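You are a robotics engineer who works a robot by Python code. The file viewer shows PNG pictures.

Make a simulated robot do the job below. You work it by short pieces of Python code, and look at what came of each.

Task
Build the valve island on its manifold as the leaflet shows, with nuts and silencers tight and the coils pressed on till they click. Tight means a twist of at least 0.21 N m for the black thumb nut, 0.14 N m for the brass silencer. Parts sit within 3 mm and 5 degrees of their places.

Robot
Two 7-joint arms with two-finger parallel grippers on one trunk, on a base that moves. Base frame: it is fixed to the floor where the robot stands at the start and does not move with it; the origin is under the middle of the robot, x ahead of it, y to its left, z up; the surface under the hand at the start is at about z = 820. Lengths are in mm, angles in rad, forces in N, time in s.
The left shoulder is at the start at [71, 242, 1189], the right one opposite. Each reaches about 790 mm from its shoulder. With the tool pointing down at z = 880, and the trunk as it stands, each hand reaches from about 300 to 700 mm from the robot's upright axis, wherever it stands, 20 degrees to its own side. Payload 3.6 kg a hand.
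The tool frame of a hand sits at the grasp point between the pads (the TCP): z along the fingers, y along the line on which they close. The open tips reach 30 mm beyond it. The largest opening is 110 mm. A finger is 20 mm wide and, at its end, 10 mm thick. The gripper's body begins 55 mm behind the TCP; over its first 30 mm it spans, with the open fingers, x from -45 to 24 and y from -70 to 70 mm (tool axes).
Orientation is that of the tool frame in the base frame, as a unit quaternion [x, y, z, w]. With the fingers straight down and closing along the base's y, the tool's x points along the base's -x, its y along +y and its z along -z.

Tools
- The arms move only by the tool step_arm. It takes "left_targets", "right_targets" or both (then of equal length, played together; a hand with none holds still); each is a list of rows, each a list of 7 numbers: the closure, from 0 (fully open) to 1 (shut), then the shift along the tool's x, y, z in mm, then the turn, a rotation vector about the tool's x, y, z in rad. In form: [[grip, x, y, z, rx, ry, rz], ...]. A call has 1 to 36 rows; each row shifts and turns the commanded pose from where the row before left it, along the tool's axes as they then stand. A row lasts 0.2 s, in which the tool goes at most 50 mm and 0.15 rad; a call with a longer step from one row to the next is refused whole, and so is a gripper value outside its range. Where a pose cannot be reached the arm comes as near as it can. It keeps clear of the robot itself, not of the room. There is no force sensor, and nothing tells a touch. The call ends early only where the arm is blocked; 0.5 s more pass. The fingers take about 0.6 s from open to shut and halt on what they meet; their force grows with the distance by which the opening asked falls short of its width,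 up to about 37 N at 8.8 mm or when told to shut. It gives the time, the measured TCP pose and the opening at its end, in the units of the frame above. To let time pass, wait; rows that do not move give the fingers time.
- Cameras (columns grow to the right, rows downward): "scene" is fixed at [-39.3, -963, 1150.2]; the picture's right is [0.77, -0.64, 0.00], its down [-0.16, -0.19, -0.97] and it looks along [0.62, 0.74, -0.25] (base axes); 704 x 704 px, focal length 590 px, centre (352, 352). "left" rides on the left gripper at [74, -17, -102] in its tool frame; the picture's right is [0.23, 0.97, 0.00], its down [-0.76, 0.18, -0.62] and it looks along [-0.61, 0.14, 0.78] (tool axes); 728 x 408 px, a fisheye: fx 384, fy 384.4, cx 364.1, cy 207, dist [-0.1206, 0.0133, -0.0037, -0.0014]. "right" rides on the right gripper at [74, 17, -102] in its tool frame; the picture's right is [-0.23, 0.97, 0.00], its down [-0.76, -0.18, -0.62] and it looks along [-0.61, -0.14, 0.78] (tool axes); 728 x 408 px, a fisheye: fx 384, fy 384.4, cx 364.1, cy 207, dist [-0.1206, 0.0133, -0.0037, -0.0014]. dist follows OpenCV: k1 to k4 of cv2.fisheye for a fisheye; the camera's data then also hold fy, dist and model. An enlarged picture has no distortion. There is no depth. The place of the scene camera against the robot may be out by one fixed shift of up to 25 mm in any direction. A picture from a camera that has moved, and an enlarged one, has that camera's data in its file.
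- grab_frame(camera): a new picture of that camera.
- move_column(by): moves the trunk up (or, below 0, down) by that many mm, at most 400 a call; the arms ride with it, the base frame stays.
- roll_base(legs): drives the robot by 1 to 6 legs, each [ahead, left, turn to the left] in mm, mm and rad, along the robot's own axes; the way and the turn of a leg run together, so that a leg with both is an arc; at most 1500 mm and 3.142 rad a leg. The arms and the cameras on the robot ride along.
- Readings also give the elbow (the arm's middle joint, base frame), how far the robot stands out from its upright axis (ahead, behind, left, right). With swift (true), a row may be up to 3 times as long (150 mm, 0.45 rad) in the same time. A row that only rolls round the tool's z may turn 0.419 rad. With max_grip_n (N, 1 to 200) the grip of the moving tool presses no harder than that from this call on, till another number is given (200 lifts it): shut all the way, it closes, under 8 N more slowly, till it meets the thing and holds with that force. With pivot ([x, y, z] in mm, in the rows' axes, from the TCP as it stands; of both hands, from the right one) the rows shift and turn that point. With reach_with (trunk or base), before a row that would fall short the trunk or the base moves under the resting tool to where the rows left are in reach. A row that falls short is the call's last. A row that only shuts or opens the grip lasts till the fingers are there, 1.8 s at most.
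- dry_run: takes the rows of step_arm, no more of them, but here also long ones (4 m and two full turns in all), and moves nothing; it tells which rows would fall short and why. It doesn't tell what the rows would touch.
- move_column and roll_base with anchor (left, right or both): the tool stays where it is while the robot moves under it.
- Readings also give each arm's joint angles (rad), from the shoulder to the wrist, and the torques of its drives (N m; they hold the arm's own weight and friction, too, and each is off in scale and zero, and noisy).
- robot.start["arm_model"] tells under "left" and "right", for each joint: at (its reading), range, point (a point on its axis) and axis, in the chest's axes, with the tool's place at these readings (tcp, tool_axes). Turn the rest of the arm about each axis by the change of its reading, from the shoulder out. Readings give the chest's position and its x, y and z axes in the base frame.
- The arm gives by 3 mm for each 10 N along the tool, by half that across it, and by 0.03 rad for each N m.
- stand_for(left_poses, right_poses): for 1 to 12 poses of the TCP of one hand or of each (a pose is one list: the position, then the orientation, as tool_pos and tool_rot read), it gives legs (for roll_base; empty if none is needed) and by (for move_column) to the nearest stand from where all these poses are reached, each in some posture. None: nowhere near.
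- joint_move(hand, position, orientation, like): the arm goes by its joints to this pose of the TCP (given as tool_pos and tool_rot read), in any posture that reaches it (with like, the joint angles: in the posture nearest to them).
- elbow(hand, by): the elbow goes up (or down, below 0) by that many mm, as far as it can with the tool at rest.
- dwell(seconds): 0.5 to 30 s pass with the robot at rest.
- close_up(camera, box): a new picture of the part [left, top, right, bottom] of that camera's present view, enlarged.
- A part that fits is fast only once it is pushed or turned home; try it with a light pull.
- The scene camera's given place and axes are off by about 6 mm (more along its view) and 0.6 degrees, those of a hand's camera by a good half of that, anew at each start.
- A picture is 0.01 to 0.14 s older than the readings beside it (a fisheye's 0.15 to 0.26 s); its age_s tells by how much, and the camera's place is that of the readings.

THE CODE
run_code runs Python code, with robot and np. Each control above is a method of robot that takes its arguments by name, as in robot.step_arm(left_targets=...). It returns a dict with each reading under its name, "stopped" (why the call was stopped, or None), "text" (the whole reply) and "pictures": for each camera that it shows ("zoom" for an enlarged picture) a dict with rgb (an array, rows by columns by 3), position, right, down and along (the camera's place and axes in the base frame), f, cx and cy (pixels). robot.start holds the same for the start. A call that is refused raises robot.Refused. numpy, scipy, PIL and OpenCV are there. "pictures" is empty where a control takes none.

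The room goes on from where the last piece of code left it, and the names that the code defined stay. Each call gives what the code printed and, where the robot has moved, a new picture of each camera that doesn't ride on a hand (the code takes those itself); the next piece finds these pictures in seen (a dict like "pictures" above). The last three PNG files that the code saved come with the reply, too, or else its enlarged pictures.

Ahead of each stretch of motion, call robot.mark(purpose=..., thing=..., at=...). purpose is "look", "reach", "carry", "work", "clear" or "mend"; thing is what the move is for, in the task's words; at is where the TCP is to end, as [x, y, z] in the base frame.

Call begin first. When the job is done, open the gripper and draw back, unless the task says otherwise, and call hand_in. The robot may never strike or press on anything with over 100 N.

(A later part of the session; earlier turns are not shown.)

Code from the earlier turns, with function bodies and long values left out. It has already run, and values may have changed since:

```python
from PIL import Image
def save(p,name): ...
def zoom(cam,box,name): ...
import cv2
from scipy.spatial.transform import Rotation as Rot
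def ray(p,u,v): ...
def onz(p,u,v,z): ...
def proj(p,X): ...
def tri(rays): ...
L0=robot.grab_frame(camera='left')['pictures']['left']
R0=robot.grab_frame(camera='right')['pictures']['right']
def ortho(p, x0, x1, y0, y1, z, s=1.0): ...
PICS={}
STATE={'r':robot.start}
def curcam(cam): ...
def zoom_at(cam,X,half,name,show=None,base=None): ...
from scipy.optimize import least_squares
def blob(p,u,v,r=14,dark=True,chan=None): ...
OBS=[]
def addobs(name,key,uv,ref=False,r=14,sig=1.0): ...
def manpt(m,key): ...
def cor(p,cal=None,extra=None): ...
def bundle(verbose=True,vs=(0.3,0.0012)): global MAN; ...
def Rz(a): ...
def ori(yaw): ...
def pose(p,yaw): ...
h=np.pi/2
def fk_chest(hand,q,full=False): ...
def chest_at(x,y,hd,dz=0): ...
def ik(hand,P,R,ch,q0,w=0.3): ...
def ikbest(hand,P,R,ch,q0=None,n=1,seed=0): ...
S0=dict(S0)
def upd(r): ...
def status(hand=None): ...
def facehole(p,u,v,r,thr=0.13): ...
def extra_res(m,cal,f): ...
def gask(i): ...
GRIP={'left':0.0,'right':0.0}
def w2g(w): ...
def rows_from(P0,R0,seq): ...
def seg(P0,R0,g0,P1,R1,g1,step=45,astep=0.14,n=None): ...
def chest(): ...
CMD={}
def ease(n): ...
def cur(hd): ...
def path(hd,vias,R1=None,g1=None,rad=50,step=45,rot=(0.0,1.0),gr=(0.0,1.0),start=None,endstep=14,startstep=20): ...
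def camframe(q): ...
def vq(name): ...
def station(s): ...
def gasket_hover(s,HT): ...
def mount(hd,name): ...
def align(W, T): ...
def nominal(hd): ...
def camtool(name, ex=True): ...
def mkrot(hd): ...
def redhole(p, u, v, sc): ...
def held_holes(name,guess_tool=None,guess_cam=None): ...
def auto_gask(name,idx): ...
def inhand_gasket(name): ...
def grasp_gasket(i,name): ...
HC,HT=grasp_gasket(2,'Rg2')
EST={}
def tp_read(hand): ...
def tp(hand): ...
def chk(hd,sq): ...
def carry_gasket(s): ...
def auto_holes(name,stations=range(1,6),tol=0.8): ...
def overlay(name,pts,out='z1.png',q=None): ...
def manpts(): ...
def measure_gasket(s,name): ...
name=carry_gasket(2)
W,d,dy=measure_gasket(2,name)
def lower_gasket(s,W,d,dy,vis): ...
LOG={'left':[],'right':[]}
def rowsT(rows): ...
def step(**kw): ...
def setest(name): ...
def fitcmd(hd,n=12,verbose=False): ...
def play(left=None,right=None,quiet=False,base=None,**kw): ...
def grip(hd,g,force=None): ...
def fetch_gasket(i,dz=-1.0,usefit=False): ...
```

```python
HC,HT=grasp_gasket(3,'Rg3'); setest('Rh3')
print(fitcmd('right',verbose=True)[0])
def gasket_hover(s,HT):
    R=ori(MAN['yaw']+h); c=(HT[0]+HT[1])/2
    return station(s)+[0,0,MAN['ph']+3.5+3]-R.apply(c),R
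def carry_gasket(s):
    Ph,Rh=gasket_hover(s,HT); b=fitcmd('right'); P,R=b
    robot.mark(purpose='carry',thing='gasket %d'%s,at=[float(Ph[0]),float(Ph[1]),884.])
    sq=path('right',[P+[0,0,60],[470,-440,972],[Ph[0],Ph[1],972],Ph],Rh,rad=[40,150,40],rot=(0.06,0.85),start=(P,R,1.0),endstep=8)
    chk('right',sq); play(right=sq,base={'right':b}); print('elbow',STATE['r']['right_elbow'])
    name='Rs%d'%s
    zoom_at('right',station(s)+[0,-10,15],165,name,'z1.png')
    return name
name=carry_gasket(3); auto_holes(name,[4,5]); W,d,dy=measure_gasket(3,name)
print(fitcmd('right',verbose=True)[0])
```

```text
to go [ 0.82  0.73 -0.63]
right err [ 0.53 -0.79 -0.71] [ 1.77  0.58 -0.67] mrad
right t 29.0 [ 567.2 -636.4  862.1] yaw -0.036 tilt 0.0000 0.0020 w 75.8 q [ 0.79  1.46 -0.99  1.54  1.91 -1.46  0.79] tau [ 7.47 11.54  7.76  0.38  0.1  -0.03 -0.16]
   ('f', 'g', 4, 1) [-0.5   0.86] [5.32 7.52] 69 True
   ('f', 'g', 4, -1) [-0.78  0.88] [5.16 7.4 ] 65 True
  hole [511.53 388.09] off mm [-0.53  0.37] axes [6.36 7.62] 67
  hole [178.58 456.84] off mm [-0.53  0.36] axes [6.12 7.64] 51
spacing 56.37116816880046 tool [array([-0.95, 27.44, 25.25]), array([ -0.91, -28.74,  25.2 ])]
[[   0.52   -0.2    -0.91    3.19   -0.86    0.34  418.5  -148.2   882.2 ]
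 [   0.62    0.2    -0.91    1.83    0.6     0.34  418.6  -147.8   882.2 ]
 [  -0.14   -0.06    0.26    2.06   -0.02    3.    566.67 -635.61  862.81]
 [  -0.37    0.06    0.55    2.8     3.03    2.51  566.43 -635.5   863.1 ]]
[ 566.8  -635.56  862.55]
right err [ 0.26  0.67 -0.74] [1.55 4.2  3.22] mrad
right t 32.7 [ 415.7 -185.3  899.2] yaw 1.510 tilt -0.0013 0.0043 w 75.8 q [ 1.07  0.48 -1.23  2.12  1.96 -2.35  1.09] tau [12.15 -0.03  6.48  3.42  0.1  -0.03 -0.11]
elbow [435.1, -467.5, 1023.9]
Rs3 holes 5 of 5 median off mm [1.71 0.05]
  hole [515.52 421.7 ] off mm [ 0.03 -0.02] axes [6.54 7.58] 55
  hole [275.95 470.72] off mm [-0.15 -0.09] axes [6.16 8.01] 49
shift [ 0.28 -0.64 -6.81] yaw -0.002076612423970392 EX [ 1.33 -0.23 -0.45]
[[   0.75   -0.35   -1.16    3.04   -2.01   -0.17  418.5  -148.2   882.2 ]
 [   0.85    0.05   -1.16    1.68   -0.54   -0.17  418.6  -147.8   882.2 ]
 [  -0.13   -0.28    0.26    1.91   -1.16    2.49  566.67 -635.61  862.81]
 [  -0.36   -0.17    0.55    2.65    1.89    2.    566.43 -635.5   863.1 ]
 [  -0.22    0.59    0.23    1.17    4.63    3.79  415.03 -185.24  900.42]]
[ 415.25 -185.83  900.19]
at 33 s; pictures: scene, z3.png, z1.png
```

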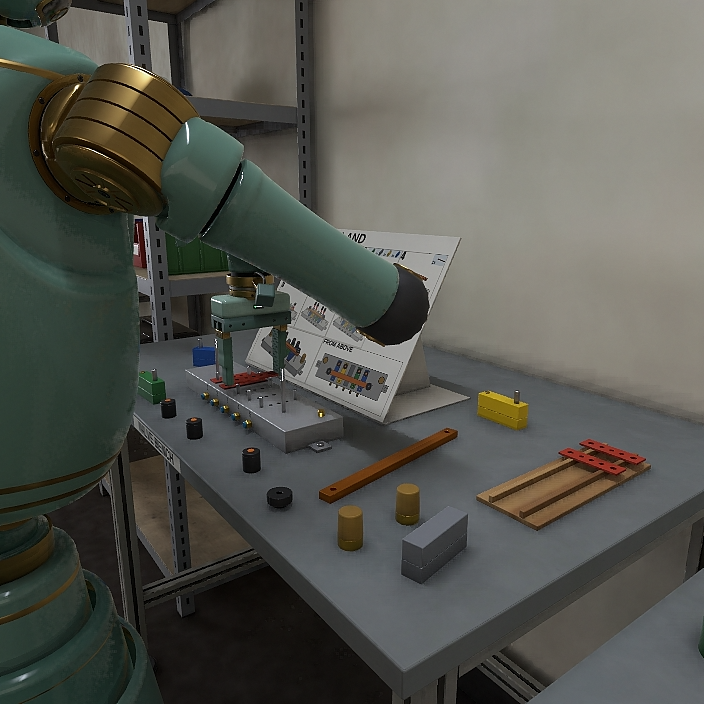

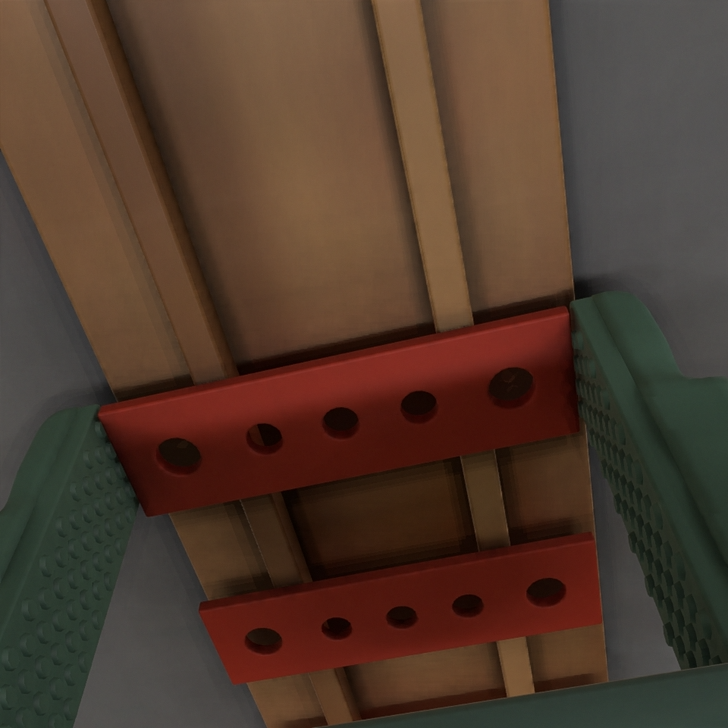

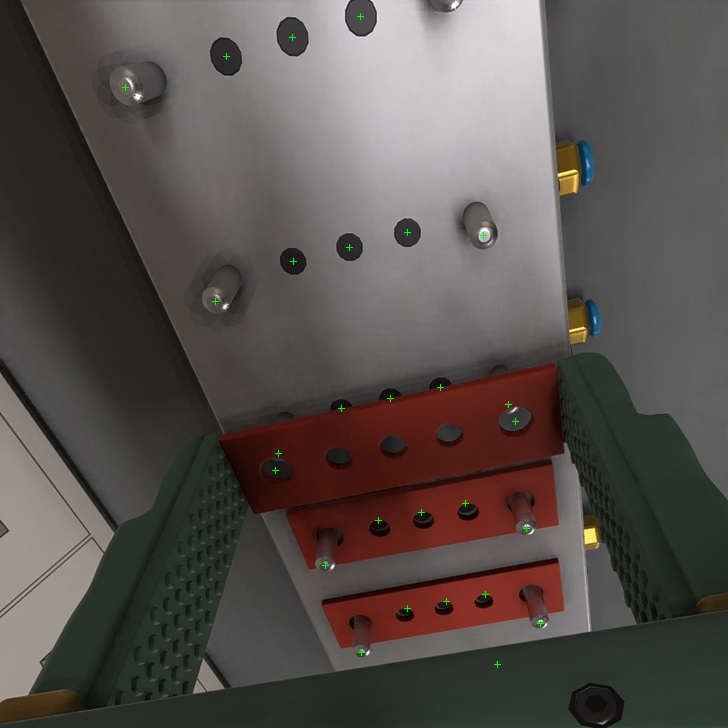

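```python
_b=bundle
def bundle(verbose=False,vs=(0.7,0.0016)): return _b(verbose,(0.7,0.0016))
def lower_gasket(s,W,d,dy,vis):
    k=0
    while np.hypot(*d[:2])>1.8 and k<2:
        k+=1
        b=fitcmd('right'); P,R=b; E=tp('right')[0]-P; dd=d+E/2; dz=min(0,d[2]+3+1.5)
        play(right=[(P+[dd[0],dd[1],dz],R,1.0)],base={'right':b})
        name='Rs%d_%d'%(s,k); zoom_at('right',station(s)+[0,-10,15],165,name); vis(name)
        W,d,dy=measure_gasket(s,name)
    if np.hypot(*d[:2])>1.8: print('not aligned'); return False
    b=fitcmd('right'); P,R=b; E=tp('right')[0]-P; dd=d+E/2; Rn=Rz(dy/2)*R; zt=(W[0][2]+W[1][2])/2
    dz=max(MAN['z']+30.8-P[2],MAN['z']+3.5-zt)
    play(right=[(P+[dd[0],dd[1],dz*t],Rn,1.0) for t in (0.15,0.5,1.0)],base={'right':b})
    zoom_at('right',station(s)+[0,-10,5],165,'tmp','z2.png'); return True
lower_gasket(3,W,d,dy,lambda n:auto_holes(n,[4,5]))
```

```text
right err [ 1.18  0.88 -0.3 ] [-1.42  3.14  3.75] mrad
right t 33.6 [ 416.6 -185.3  883.3] yaw 1.510 tilt 0.0015 0.0042 w 75.8 q [ 1.    0.48 -1.21  2.1   1.9  -2.36  1.06] tau [11.51  0.38  6.62  3.95 -0.04  0.06 -0.11]
at 34 s; pictures: scene, z2.png
```

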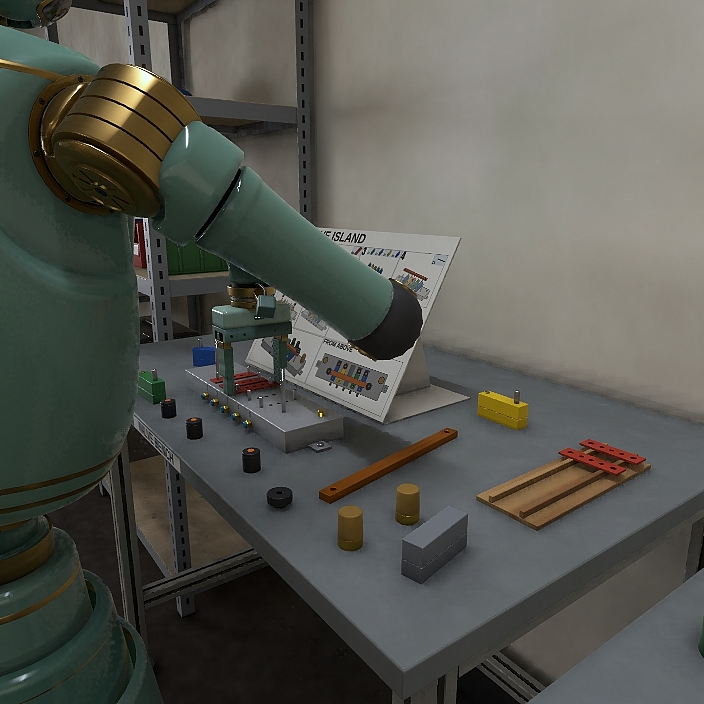

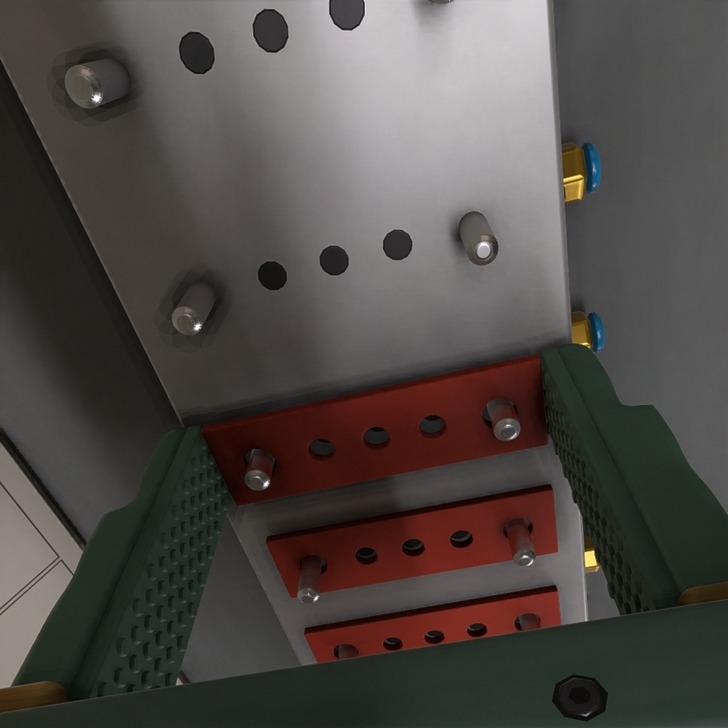

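```python
fetch_gasket(4,dz=-0.3,usefit=True)
HC,HT=grasp_gasket(4,'Rg4'); setest('Rh4')
assert 73<STATE['r']['right_grip_width']<78
name=carry_gasket(4); auto_holes(name,[5]); W,d,dy=measure_gasket(4,name)
print(fitcmd('right',verbose=True)[0])
```

```text
right t 34.2 [ 417.  -185.2  882.9] yaw 1.510 tilt 0.0015 0.0042 w 90.0 q [ 1.    0.48 -1.21  2.1   1.9  -2.36  1.05] tau [11.55 -0.37  6.65  3.48  0.08  0.04 -0.12]
right err [ 2.34 -0.32  1.37] [-0.08 -4.    2.49] mrad
right t 38.1 [ 615.4 -637.5  863.4] yaw -0.036 tilt -0.0040 0.0001 w 90.0 q [ 0.88  1.28 -0.93  1.31  1.89 -1.62  0.74] tau [ 9.47 10.59  7.63  1.11  0.    0.11 -0.12]
elbow [334.5, -671.1, 1120.3]
   ('f', 'g', 4, 1) [0.88 0.25] [6.48 7.58] 72 True
   ('f', 'g', 4, -1) [0.8  0.47] [6.17 7.6 ] 57 True
   ('f', 'g', 5, 1) [1.2  0.47] [5.38 7.48] 69 True
   ('f', 'g', 5, -1) [0.99 0.64] [5.18 7.48] 69 True
tool [ 614.74 -636.59  862.5 ] want [ 613.06 -637.18  862.33]
to go [-1.44 -0.25 -0.06]
right err [0.46 0.39 0.2 ] [-0.11 -1.27 -2.06] mrad
right t 39.2 [ 615.2 -636.2  862.7] yaw -0.038 tilt -0.0040 0.0001 w 75.6 q [ 0.88  1.28 -0.93  1.31  1.89 -1.62  0.75] tau [ 9.48 10.76  7.48  1.36  0.05  0.03 -0.1 ]
   ('f', 'g', 5, 1) [ 1.95 -0.43] [5.32 7.54] 70 True
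   ('f', 'g', 5, -1) [ 1.75 -0.5 ] [5.2  7.41] 67 True
  hole [550.17 385.77] off mm [-0.34 -0.5 ] axes [6.54 7.77] 66
  hole [211.8  452.83] off mm [-1.36 -0.77] axes [6.54 7.76] 52
spacing 56.279828335898785 tool [array([ 0.96, 27.64, 23.64]), array([  1.47, -28.5 ,  23.7 ])]
right err [-0.64 -1.49 -0.93] [ 2.83 -0.09 -0.57] mrad
right t 42.9 [ 412.5 -223.1  897.7] yaw 1.507 tilt -0.0028 0.0001 w 75.6 q [ 1.03  0.61 -1.2   2.23  1.95 -2.33  1.06] tau [11.63  1.33  6.73  3.56  0.11 -0.03 -0.11]
elbow [421.3, -505.7, 1024.1]
Rs4 holes 3 of 3 median off mm [-0.43  0.13]
  hole [510.15 415.85] off mm [-0.06  0.  ] axes [6.48 7.67] 57
  hole [266.74 462.96] off mm [-0.07 -0.26] axes [5.95 7.91] 55
shift [ 1.77  0.51 -6.66] yaw 0.011370500670220718 EX [-0.34 -0.01  0.07]
[[   0.71   -0.61   -1.06    3.34   -2.37   -2.14  418.5  -148.2   882.2 ]
 [   0.81   -0.21   -1.06    1.98   -0.9    -2.14  418.6  -147.8   882.2 ]
 [  -1.12   -0.83    0.26    2.21   -1.52    0.53  566.67 -635.61  862.81]
 [  -1.36   -0.71    0.55    2.95    1.53    0.04  566.43 -635.5   863.1 ]
 [  -0.34    0.33    0.32    1.46    4.27    1.83  415.03 -185.24  900.42]
 [   1.06    0.62   -0.22   -1.13    2.78    1.78  416.6  -185.3   883.3 ]
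 [   1.46    0.72   -0.62   -1.13    2.78    1.78  417.   -185.2   882.9 ]
 [   0.95    0.13    0.43   -0.18   -2.21    0.66  614.74 -636.59  862.5 ]
 [   1.48    1.17   -0.42   -1.16    0.34   -1.56  615.27 -635.54  861.66]
 [  -1.41   -0.34    0.17    2.1    -0.93    0.87  411.41 -222.06  898.86]]
[ 412.82 -221.72  898.69]
at 43 s; pictures: scene, z2.png, z3.png, z1.png
```

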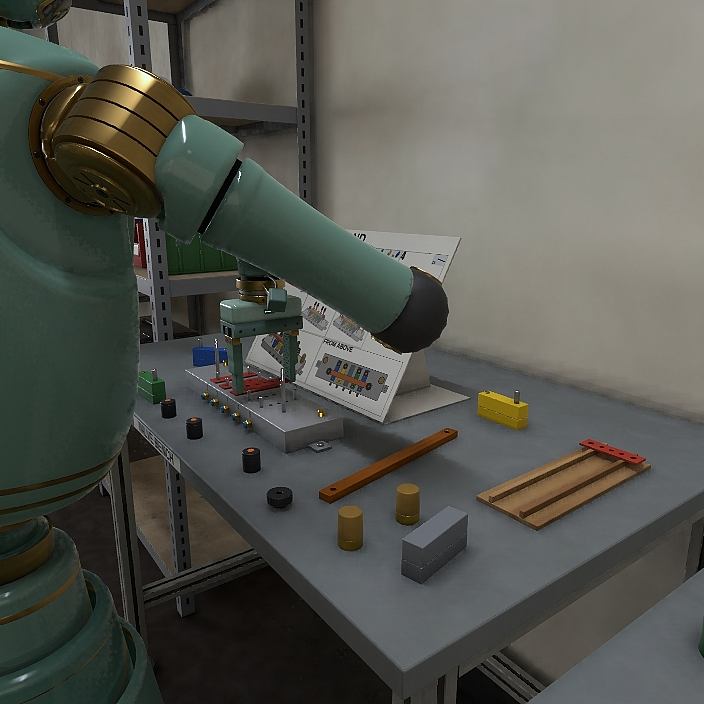

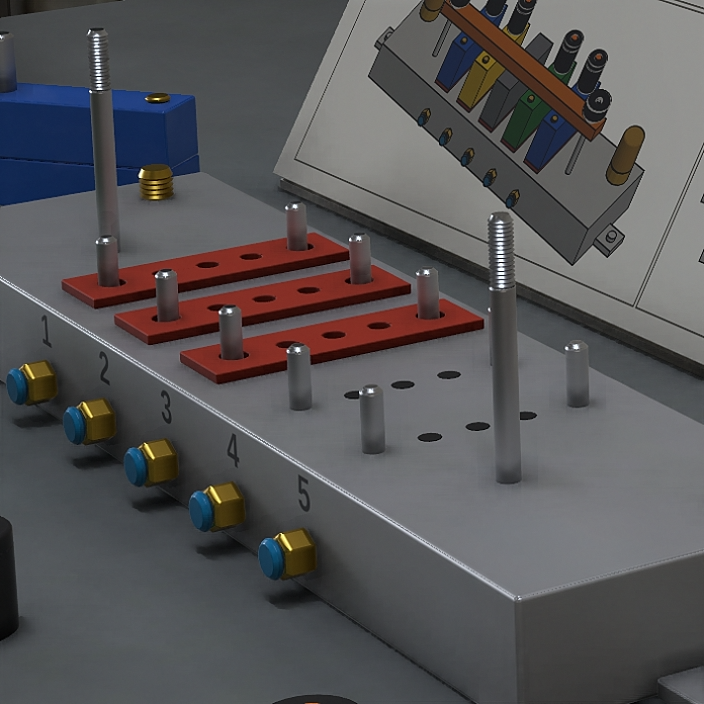

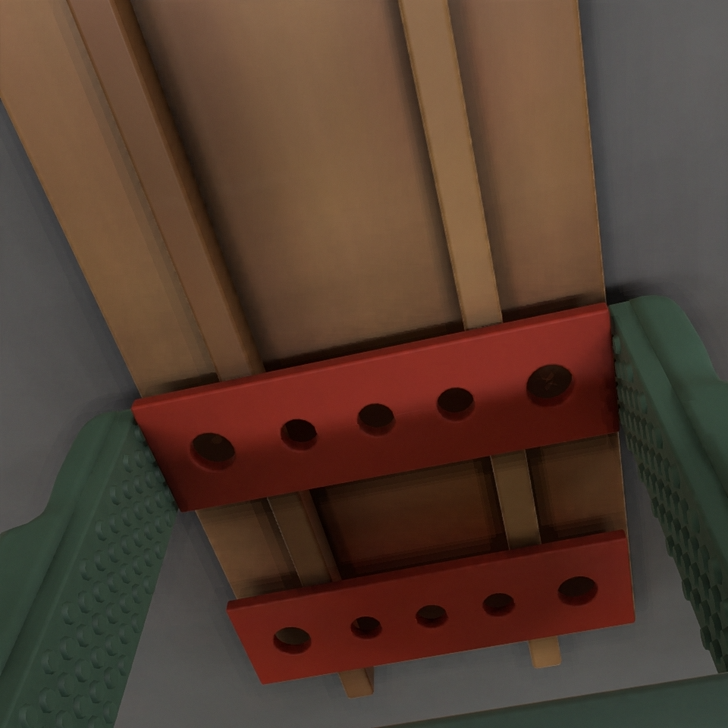

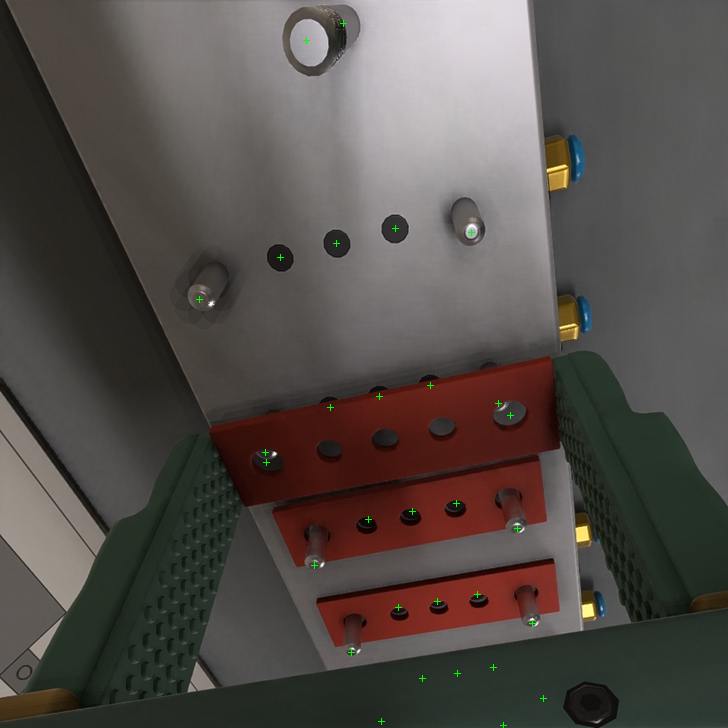

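```python
addobs('Rs4',('s',-1),(309.5,43),sig=1.5)
W,d,dy=measure_gasket(4,'Rs4')
b=fitcmd('right'); P,R=b; E=tp('right')[0]-P; dd=d+E*0.7; Rn=Rz(dy/2)*R
dz=MAN['z']+30.8-P[2]
play(right=[(P+[dd[0],dd[1],dz*t],Rn,1.0) for t in (0.12,0.5,1.0)],base={'right':b})
zoom_at('right',station(4)+[0,-10,5],165,'tmp','z2.png');
```

```text
hole [510.15 415.85] off mm [-0.06  0.  ] axes [6.48 7.67] 57
  hole [266.74 462.96] off mm [-0.07 -0.26] axes [5.95 7.91] 55
shift [ 1.78  0.58 -6.86] yaw 0.01098707539704824 EX [-0.31 -0.1   0.22]
right err [ 0.81 -1.68  0.33] [ 5.39 -0.03  1.9 ] mrad
right t 44.1 [ 414.4 -223.1  884. ] yaw 1.516 tilt -0.0057 0.0002 w 75.6 q [ 0.98  0.6  -1.19  2.21  1.89 -2.32  1.01] tau [11.3   1.29  6.34  3.68  0.12 -0.03 -0.1 ]
at 44 s; pictures: scene, z1.png, z2.png
```

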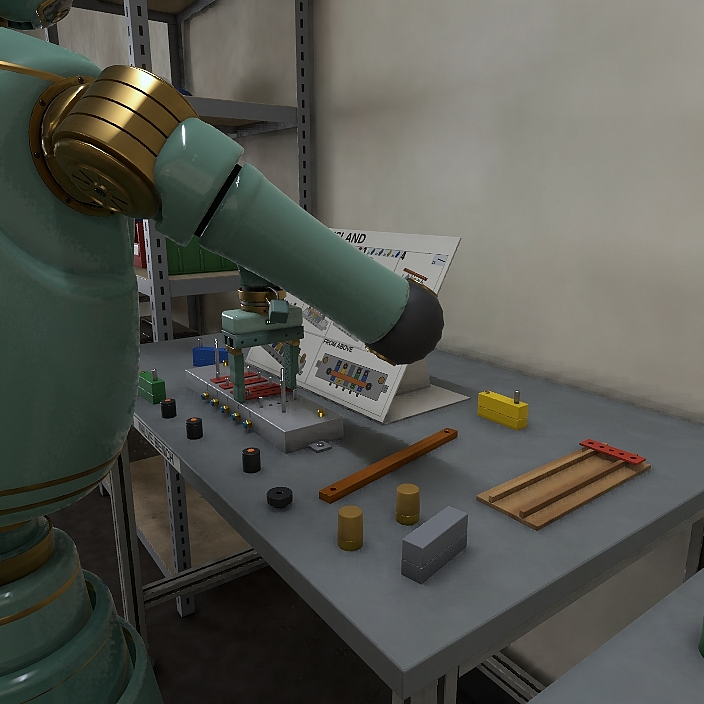

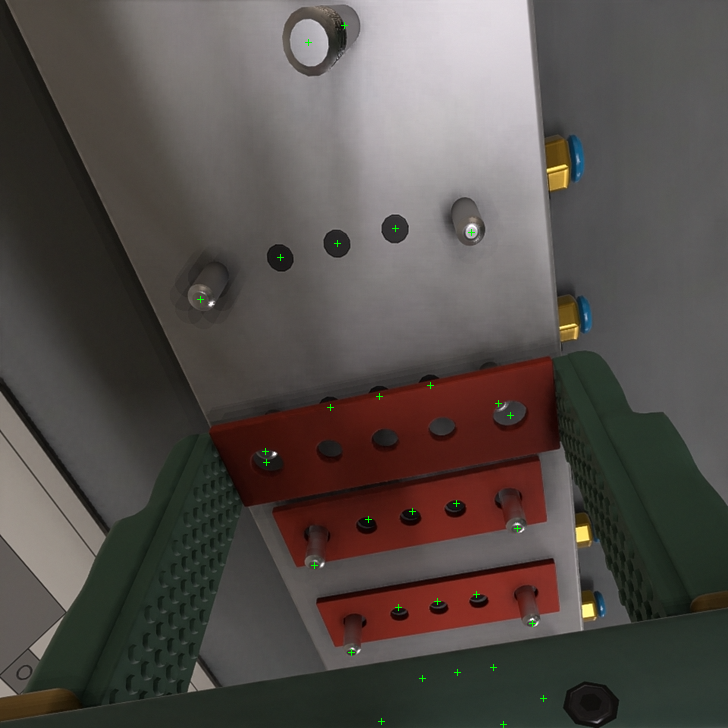

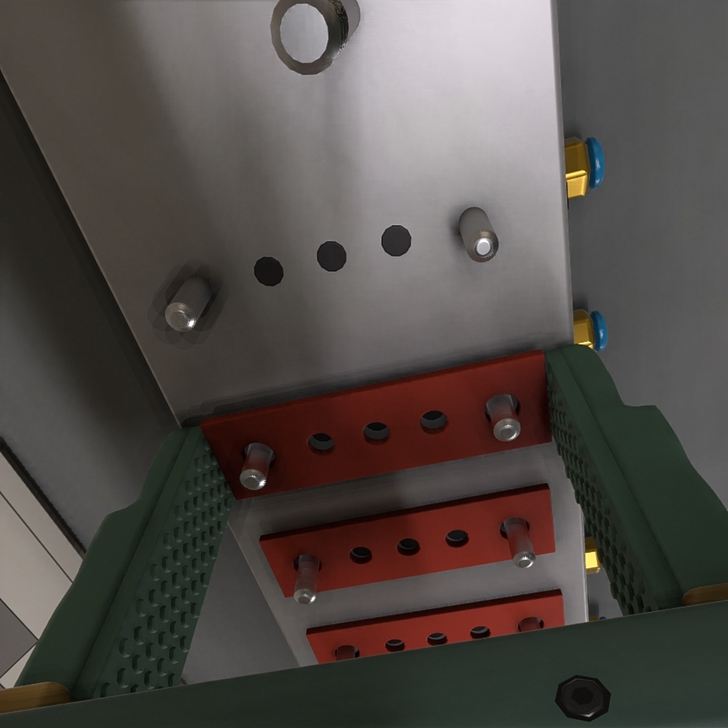

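```python
fetch_gasket(5,dz=0.3,usefit=True)
p=zoom('right',[0,0,728,408],'z3.png'); PICS['Rg5_wide']=dict(p,cam='right',view='Rg5')
b=curcam('right'); PICS['Rg5_fish']=dict(b,cam='right',view='Rg5'); save(b,'z1.png')
```

```text
right t 44.6 [ 413.1 -223.1  884. ] yaw 1.516 tilt -0.0028 0.0001 w 89.9 q [ 0.98  0.6  -1.19  2.2   1.89 -2.32  1.01] tau [11.09  0.53  6.5   3.3   0.04  0.02 -0.13]
right err [ 0.14 -1.58 -1.43] [-1.93  4.04  2.44] mrad
right t 48.6 [ 659.7 -639.6  861.4] yaw -0.034 tilt 0.0040 -0.0021 w 89.9 q [ 1.    1.1  -0.88  1.02  1.83 -1.74  0.66] tau [11.38  9.39  6.47  2.01 -0.01  0.09 -0.11]
elbow [374.5, -636.8, 1094.5]
   ('f', 'g', 5, 1) [ 0.32 -0.07] [6.41 7.59] 72 True
   ('f', 'g', 5, -1) [ 0.43 -0.1 ] [5.94 7.58] 72 True
tool [ 659.54 -638.19  861.15] want [ 659.56 -638.02  862.53]
at 49 s; pictures: scene, z2.png, z3.png, z1.png
```

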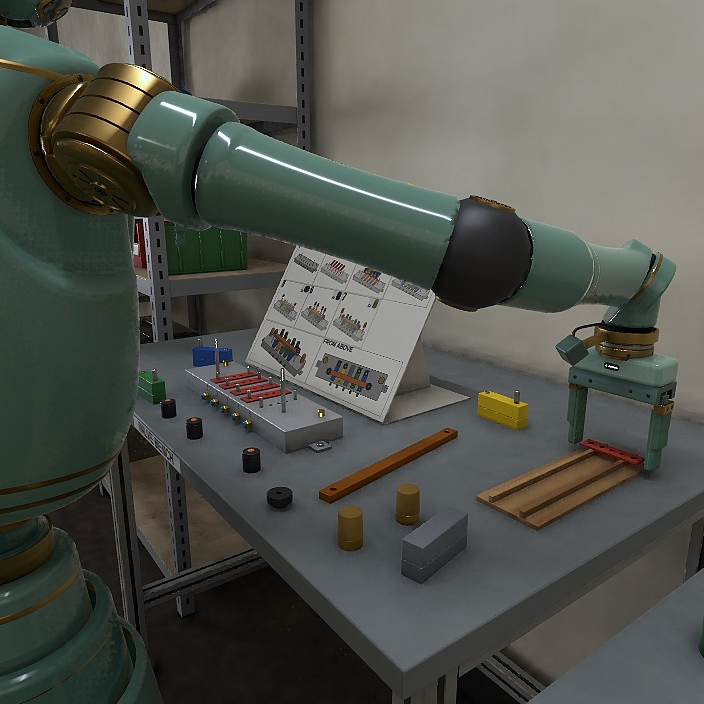

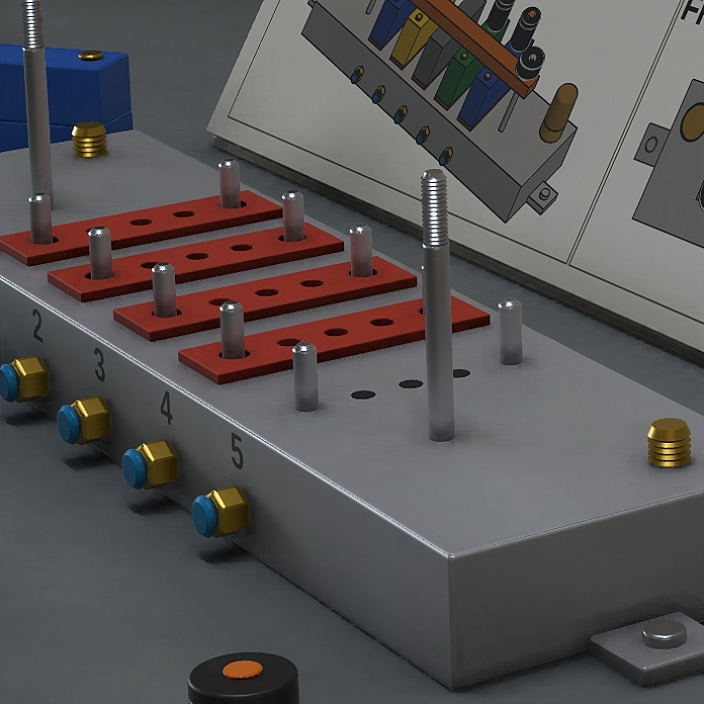

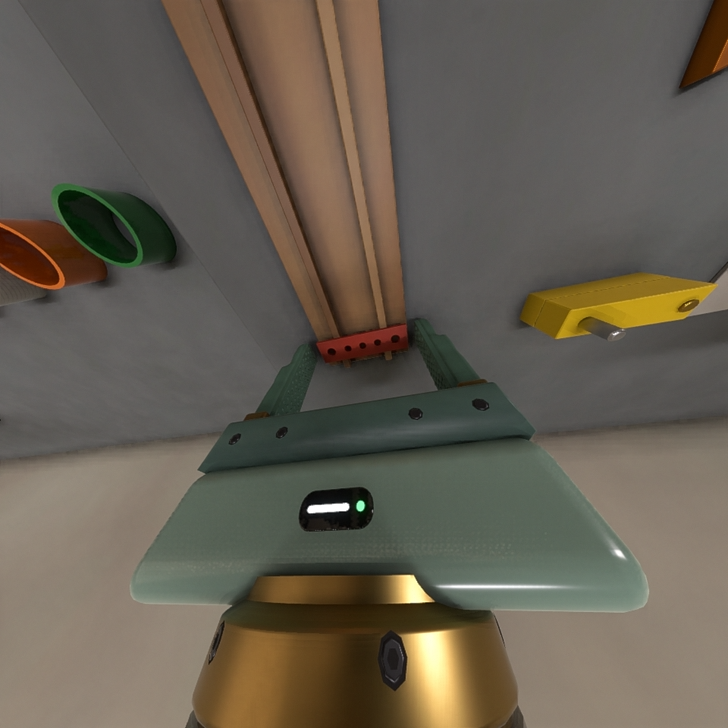

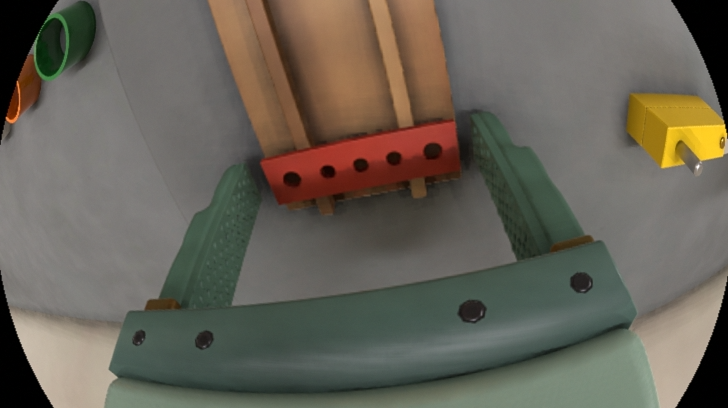

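```python
grip('right',1.0,15)
zoom_at('right',gask(5)[0],130,'Rh5','z3.png'); PICS['Rh5']['view']='Rh5'
EX['Rh5']=np.zeros(6)
HC,HT=inhand_gasket('Rh5')
assert 73<STATE['r']['right_grip_width']<78
name=carry_gasket(5)
overlay(name,manpts(),q=cor(PICS[name]))
```

```text
right t 49.7 [ 660.2 -638.4  861.4] yaw -0.034 tilt 0.0001 0.0040 w 75.8 q [ 1.    1.1  -0.88  1.01  1.83 -1.73  0.65] tau [11.71  9.4   6.79  1.92  0.05  0.   -0.11]
  hole [525.11 386.25] off mm [-0.19  0.35] axes [6.49 7.67] 71
  hole [188.55 455.39] off mm [-0.77  0.45] axes [6.01 7.77] 66
spacing 56.20067064593278 tool [array([-0.07, 27.68, 23.72]), array([ -0.01, -28.42,  23.65])]
right err [ 0.78 -0.2  -1.63] [ 4.11 -4.37 -2.26] mrad
right t 53.5 [ 411.5 -260.9  897. ] yaw 1.506 tilt -0.0044 -0.0041 w 75.8 q [ 0.97  0.73 -1.16  2.31  1.92 -2.29  0.99] tau [10.84  2.38  6.4   3.48  0.12  0.04 -0.14]
elbow [409.2, -545.9, 1027.2]
at 53 s; pictures: scene, z3.png, z1.png
```

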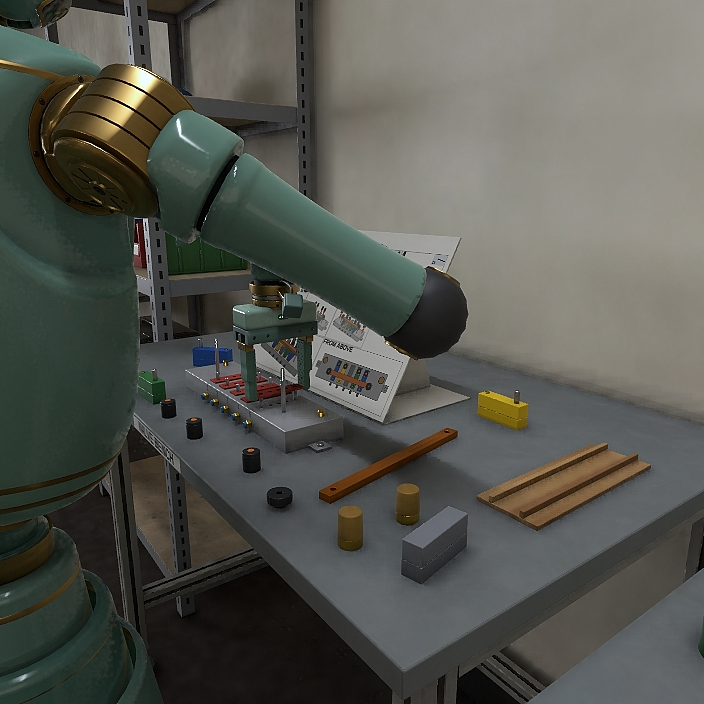

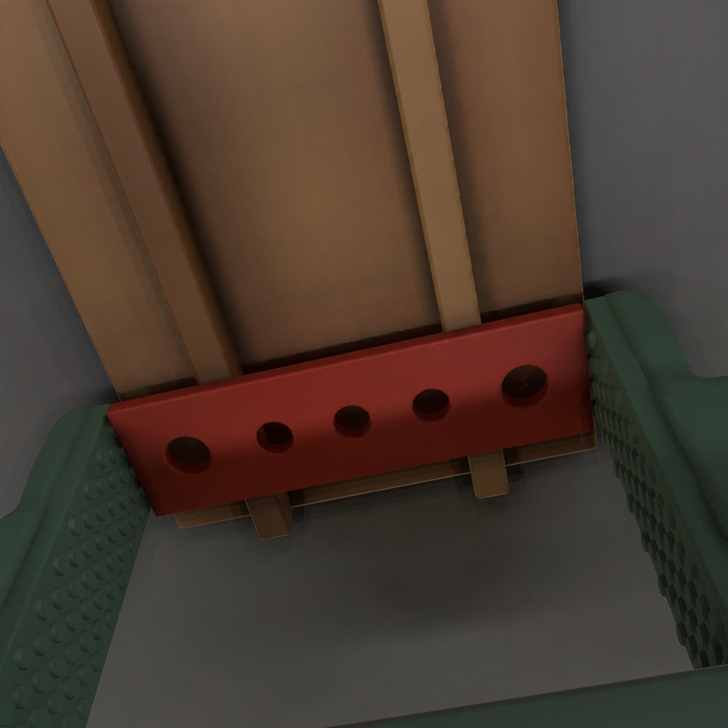

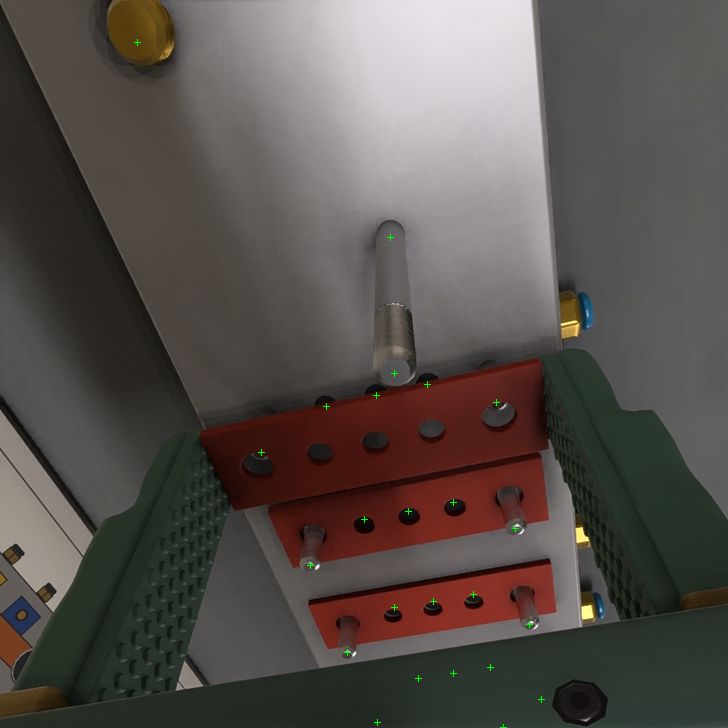

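```python
OBS[:]=[o for o in OBS if o[1][0]!='n']
addobs('Rs5',('s',-1),(395.5,373),sig=1.5)
for key,uv in {(4,-1):(516,528.5),(4,1):(310,566),(3,-1):(530.5,624),(3,1):(348,653)}.items(): addobs('Rs5',('p',)+key,uv,sig=1.5)
W,d,dy=measure_gasket(5,'Rs5')
b=fitcmd('right'); P,R=b; E=tp('right')[0]-P; dd=d+E*0.6; Rn=Rz(dy/2)*R; print(E,dd)
assert np.hypot(*d[:2])<2.2
dz=MAN['z']+30.6-P[2]
play(right=[(P+[dd[0],dd[1],dz*t],Rn,1.0) for t in (0.12,0.5,1.0)],base={'right':b})
zoom_at('right',station(5)+[0,-10,5],165,'tmp','z2.png');
```

```text
hole [499.62 417.39] off mm [0.05 0.06] axes [6.27 7.62] 59
  hole [257.06 466.63] off mm [-0.11 -0.04] axes [5.94 8.14] 59
shift [-0.44 -0.58 -5.24] yaw 0.006756800831666077 EX [ 0.14  0.06 -0.07]
[ 0.1   0.36 -1.02] [-0.38 -0.36 -5.85]
right err [ 0.51  0.14 -2.07] [ 4.02 -3.95  1.32] mrad
right t 54.4 [ 411.  -260.8  881.4] yaw 1.513 tilt -0.0044 -0.0041 w 75.8 q [ 0.92  0.73 -1.15  2.29  1.85 -2.27  0.94] tau [10.06  2.5   6.26  3.73  0.    0.05 -0.09]
at 54 s; pictures: scene, z1.png, z2.png
```

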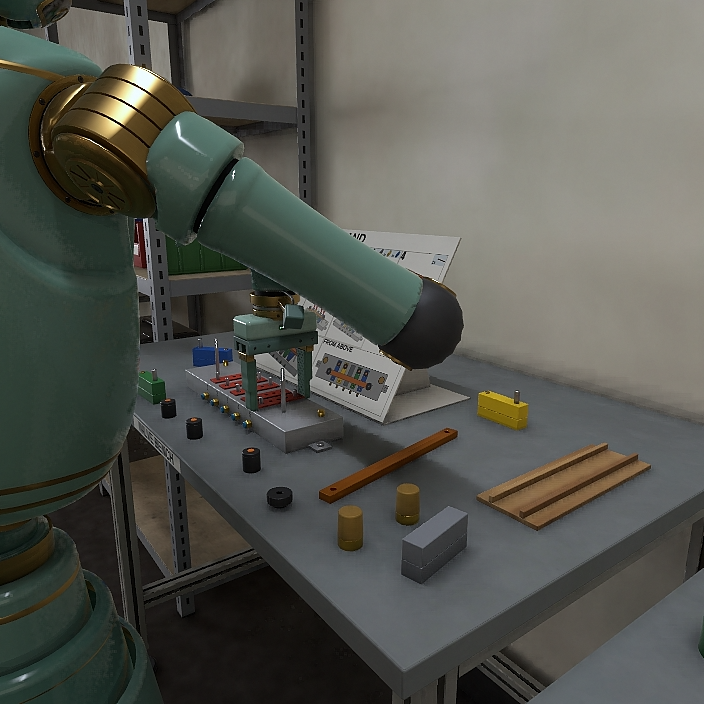

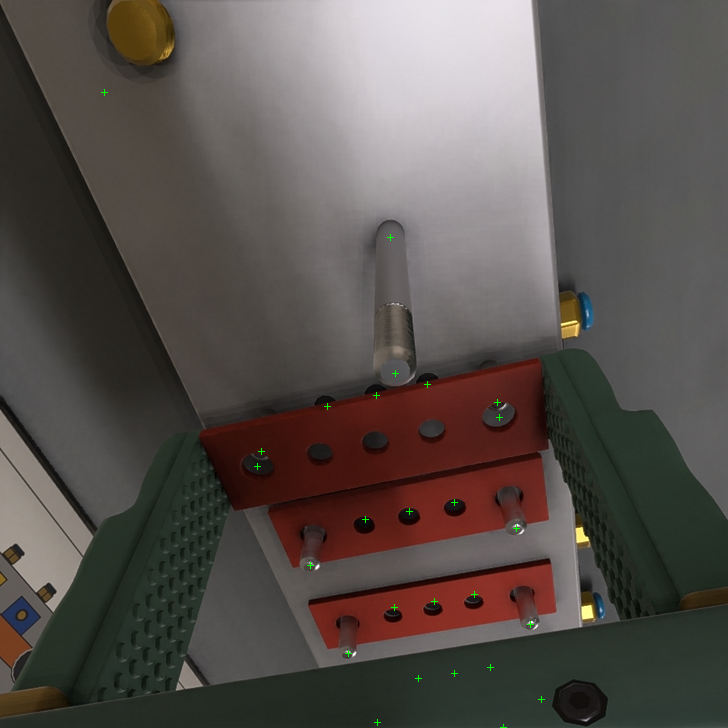

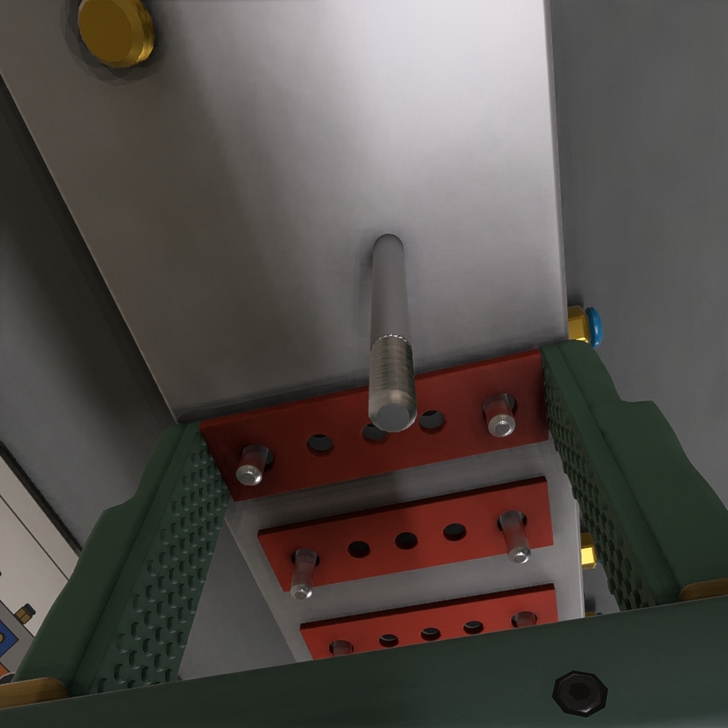

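```python
zoom_at('scene',[685,-465,840],58,'S_yel','z1.png')
zoom_at('scene',[340,-640,840],58,'S_grey','z2.png')
zoom_at('scene',[330,-520,840],90,'S_small','z3.png');
```

```text
at 54 s; pictures: z1.png, z2.png, z3.png
```

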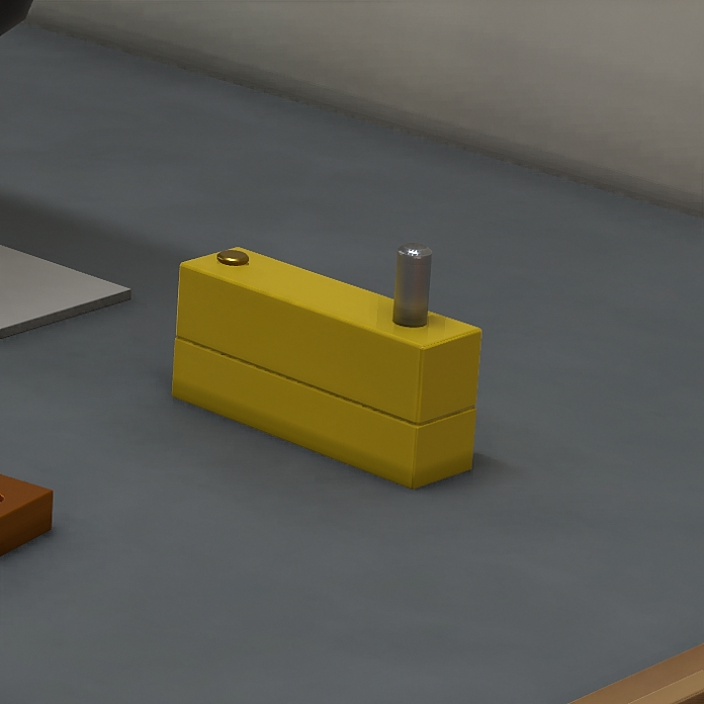

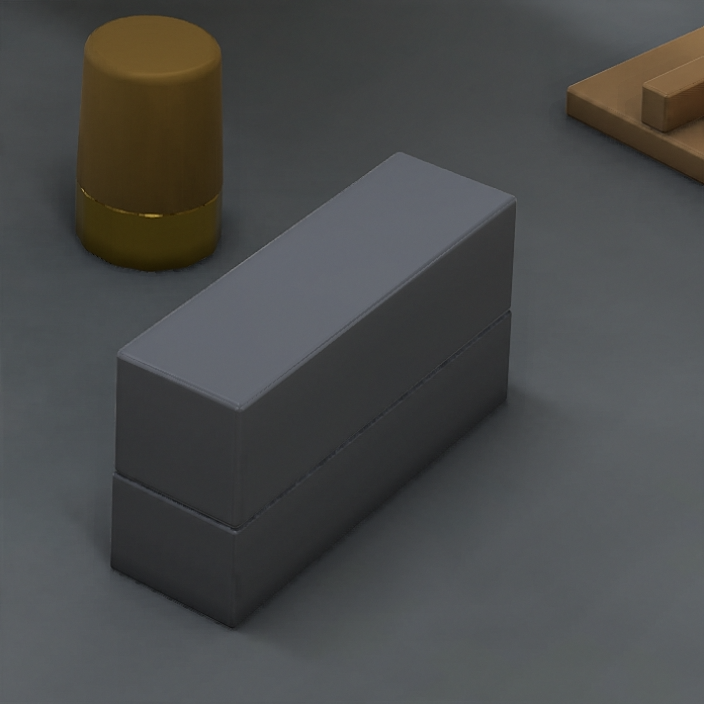

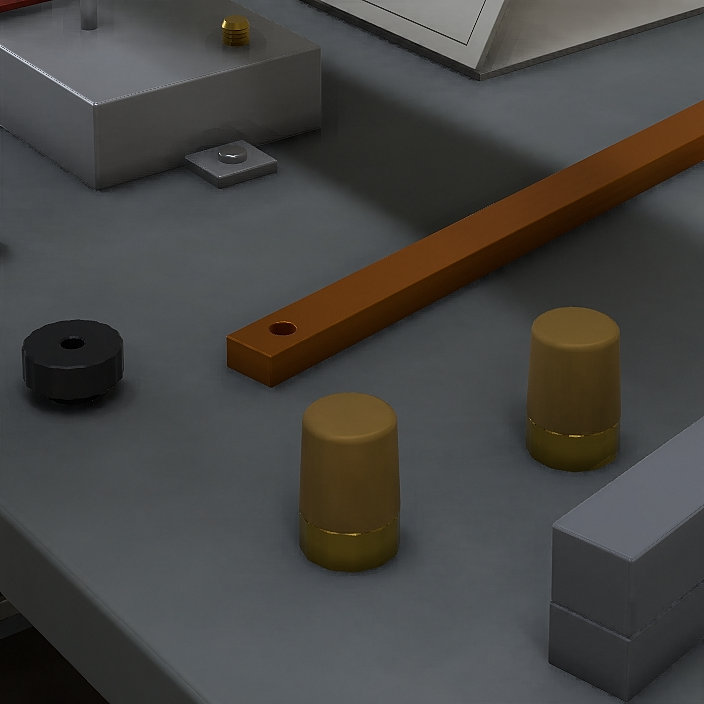

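```python
# valve frame: +x towards the stem, origin at bottom centre
def vq(name):
    p=PICS[name]; return cor(p,extra=EX.get(p.get('view',name)) if p['cam']!='scene' else None)
VD=dict(L=76.,W=22.,H=36.,sx=24.,sh=20.,bx=-28.)
def vloc(key,D=None):
    D=D or VD
    if key=='stem': return np.array([D['sx'],0,D['H']+D['sh']])
    if key=='btn': return np.array([D['bx'],0,D['H']+1.5])
    return np.array([key[0]*D['L']/2,key[1]*D['W']/2,key[2]*D['H']])
def fitvalve(obs,x0,free=(),z=820.5,zsig=0.5):
    def un(x):
        D=dict(VD); D.update(zip(free,x[4:])); return D
    def f(x):
        D=un(x); o=[]
        for name,key,uv in obs:
            X=np.array([x[0],x[1],x[3]])+Rz(x[2]).apply(vloc(key,D)); o+=list(proj(vq(name),X)[0]-uv)
        return np.r_[np.array(o)/1.5,(x[3]-z)/zsig]
    s=least_squares(f,np.r_[x0,z,[VD[k] for k in free]],x_scale='jac')
    print('pose',s.x[:2],'yaw %.4f z %.2f'%(s.x[2],s.x[3]),{k:round(float(v),2) for k,v in zip(free,s.x[4:])},'res',s.fun*1.5)
    return np.array([s.x[0],s.x[1],s.x[3]]),s.x[2]
GREY=fitvalve([('S_grey',(-1,1,1),(117,354)),('S_grey',(-1,-1,1),(241,408)),('S_grey',(1,-1,1),(517,197)),('S_grey',(1,1,1),(400,151)),('S_grey',(-1,1,0),(110,568)),('S_grey',(-1,-1,0),(234,629)),('S_grey',(1,-1,0),(507,402))],[340,-640,0.1],('L','W','H'))
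YEL=fitvalve([('S_yel',(-1,-1,1),(180,264)),('S_yel',(1,-1,1),(421,347)),('S_yel',(1,1,1),(482,328)),('S_yel',(-1,1,1),(238,247)),('S_yel',(-1,-1,0),(172,397)),('S_yel',(1,-1,0),(414,489)),('S_yel',(1,1,0),(472,468)),('S_yel','stem',(414,247)),('S_yel','btn',(233,256)),
 ('Rg5_wide',(1,1,1),(556,338)),('Rg5_wide',(1,-1,1),(569,309)),('Rg5_wide','stem',(618,335)),('Rg5_wide','btn',(688,305))],[685,-465,-1.57],('L','W','H','sx','sh','bx'),zsig=3)
```

```text
pose [ 337.13 -637.88] yaw 0.1618 z 820.50 {'L': 75.39, 'W': 21.45, 'H': 35.62} res [-0.27 -1.89 -0.19  0.7   0.95  0.66 -0.78  0.61  1.46  0.44 -0.81  0.83 -0.37 -1.38 -0.  ]
pose [ 671.12 -463.57] yaw -1.6330 z 821.26 {'L': 75.06, 'W': 21.64, 'H': 35.37, 'sx': 24.59, 'sh': 18.82, 'bx': -29.8} res [-0.28 -0.51  2.29  0.19  0.5   0.65  0.4   0.29  0.07 -0.3  -1.48 -0.22 -0.74  0.39  0.3   0.54  0.24  1.62 -0.7   1.07  2.72  0.65  0.85  0.37
  1.26  0.27  0.38]
at 54 s; pictures: none, as the robot has not moved
```

```python
Sc=cor(S0); Lc=cor(dict(L0,cam='left'),extra=EX['L0_man']); Rc=cor(dict(R0,cam='right'),extra=EX['R0_man'])
print('top right',tri([ray(Sc,461.5,237.3),ray(Lc,70,264)]))
print('bot right',tri([ray(Sc,383.5,422.5),ray(Rc,397,172),ray(Lc,141,71)]))
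print('bot left',tri([ray(Sc,245.5,364),ray(Rc,634,139),ray(Lc,417,117)]))
print('top left',tri([ray(Sc,304.5,226.5),ray(vq('L2_behind'),57,710)]))
print('foot back right',onz(vq('S_yel'),131,299,820.5),'foot back left',onz(vq('L2_behind'),607,353,822))
print('table back',onz(vq('S_yel'),30,25,820.5),onz(vq('S_yel'),703,213,820.5),onz(vq('L2_behind'),375,458,820.5),onz(vq('L2_behind'),540,552,820.5))
print('blue2',[onz(vq('L2_behind'),*uv,z) for uv,z in [((461,405),858),((479,421),856.5),((472,395),856.5),((523,368),820.5),((526,395),820.5)]])
```

```text
top right (array([ 673.81, -368.18, 1085.06]), [np.float64(0.9558792537738271), np.float64(0.955879253773985)])
bot right (array([ 522.71, -364.95,  826.29]), [np.float64(0.5312808920872286), np.float64(0.6897243228196385), np.float64(0.2568329019853584)])
bot left (array([535.11,  55.96, 822.2 ]), [np.float64(1.440577090775524), np.float64(3.2942141337225865), np.float64(2.235887741490896)])
top left (array([ 682.46,   51.17, 1085.83]), [np.float64(0.5933729212902404), np.float64(0.5933729212899661)])
foot back right [ 714.98 -369.43  820.5 ] foot back left [724.27  50.05 822.  ]
table back [ 916.57 -159.06  820.5 ] [ 904.23 -427.28  820.5 ] [926.56 -27.66 820.5 ] [941.7   81.68 820.5 ]
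blue2 [array([786.19,  13.5 , 858.  ]), array([792.97,  23.59, 856.5 ]), array([775.72,  15.26, 856.5 ]), array([775.  ,  18.13, 820.5 ]), array([794.98,  26.06, 820.5 ])]
at 54 s; pictures: none, as the robot has not moved
```

```python
VD.update(sx=24.6,sh=19.,bx=-30.)
def base_of(hd): return fitcmd(hd) or tp(hd)
def go(hd,vias,R1=None,g1=None,quiet=False,kw={},**pk):
    b=base_of(hd)
    sq=path(hd,vias,R1,g1,start=(b[0],b[1],GRIP[hd]),**pk)
    t=robot.dry_run(**{hd+'_targets':rows_from(*b,sq[:36])})['text']
    if 'every row' not in t: raise RuntimeError(t)
    assert len(sq)<=36,len(sq)
    r=play(**{hd:sq},base={hd:b},quiet=quiet,**kw)
    if not quiet: print('elbow',r[hd+'_elbow'],'rows',len(sq))
    return r
def mark(purpose,thing,at): robot.mark(purpose=purpose,thing=thing,at=[round(float(t),1) for t in at])
P,R=base_of('right')
mark('clear','gasket 5',[P[0],P[1],960]); grip('right',w2g(90))
Y=YEL[0]; yy=YEL[1]+h
mark('reach','yellow valve',[Y[0],Y[1],863])
go('right',[[P[0],P[1],972],[480,-480,972],[Y[0],Y[1]-3,945]],ori(yy),w2g(94),rad=[35,100],rot=(0.14,0.72))
p=zoom('right',[0,0,728,408],'z1.png'); PICS['Ry_wide']=dict(p,cam='right',view='Ry')
zoom_at('right',Y+[0,0,30],100,'Ry','z2.png')
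zoom_at('scene',station(3),65,'tmp','z3.png');
```

```text
right t 55.1 [ 410.5 -260.7  881.6] yaw 1.513 tilt -0.0044 -0.0041 w 90.0 q [ 0.92  0.73 -1.15  2.29  1.85 -2.27  0.94] tau [ 9.87  2.43  6.32  3.85 -0.02  0.06 -0.18]
right err [-1.72 -3.93  0.7 ] [-2.    0.06 -3.8 ] mrad
right t 59.3 [ 669.4 -470.5  945.7] yaw -0.066 tilt -0.0001 -0.0020 w 94.0 q [ 1.24  0.97 -1.    1.37  1.98 -2.07  1.33] tau [13.65  4.64  7.9   2.01  0.    0.06 -0.13]
elbow [412.1, -603.0, 1115.8] rows 18
at 59 s; pictures: scene, z1.png, z2.png, z3.png
```

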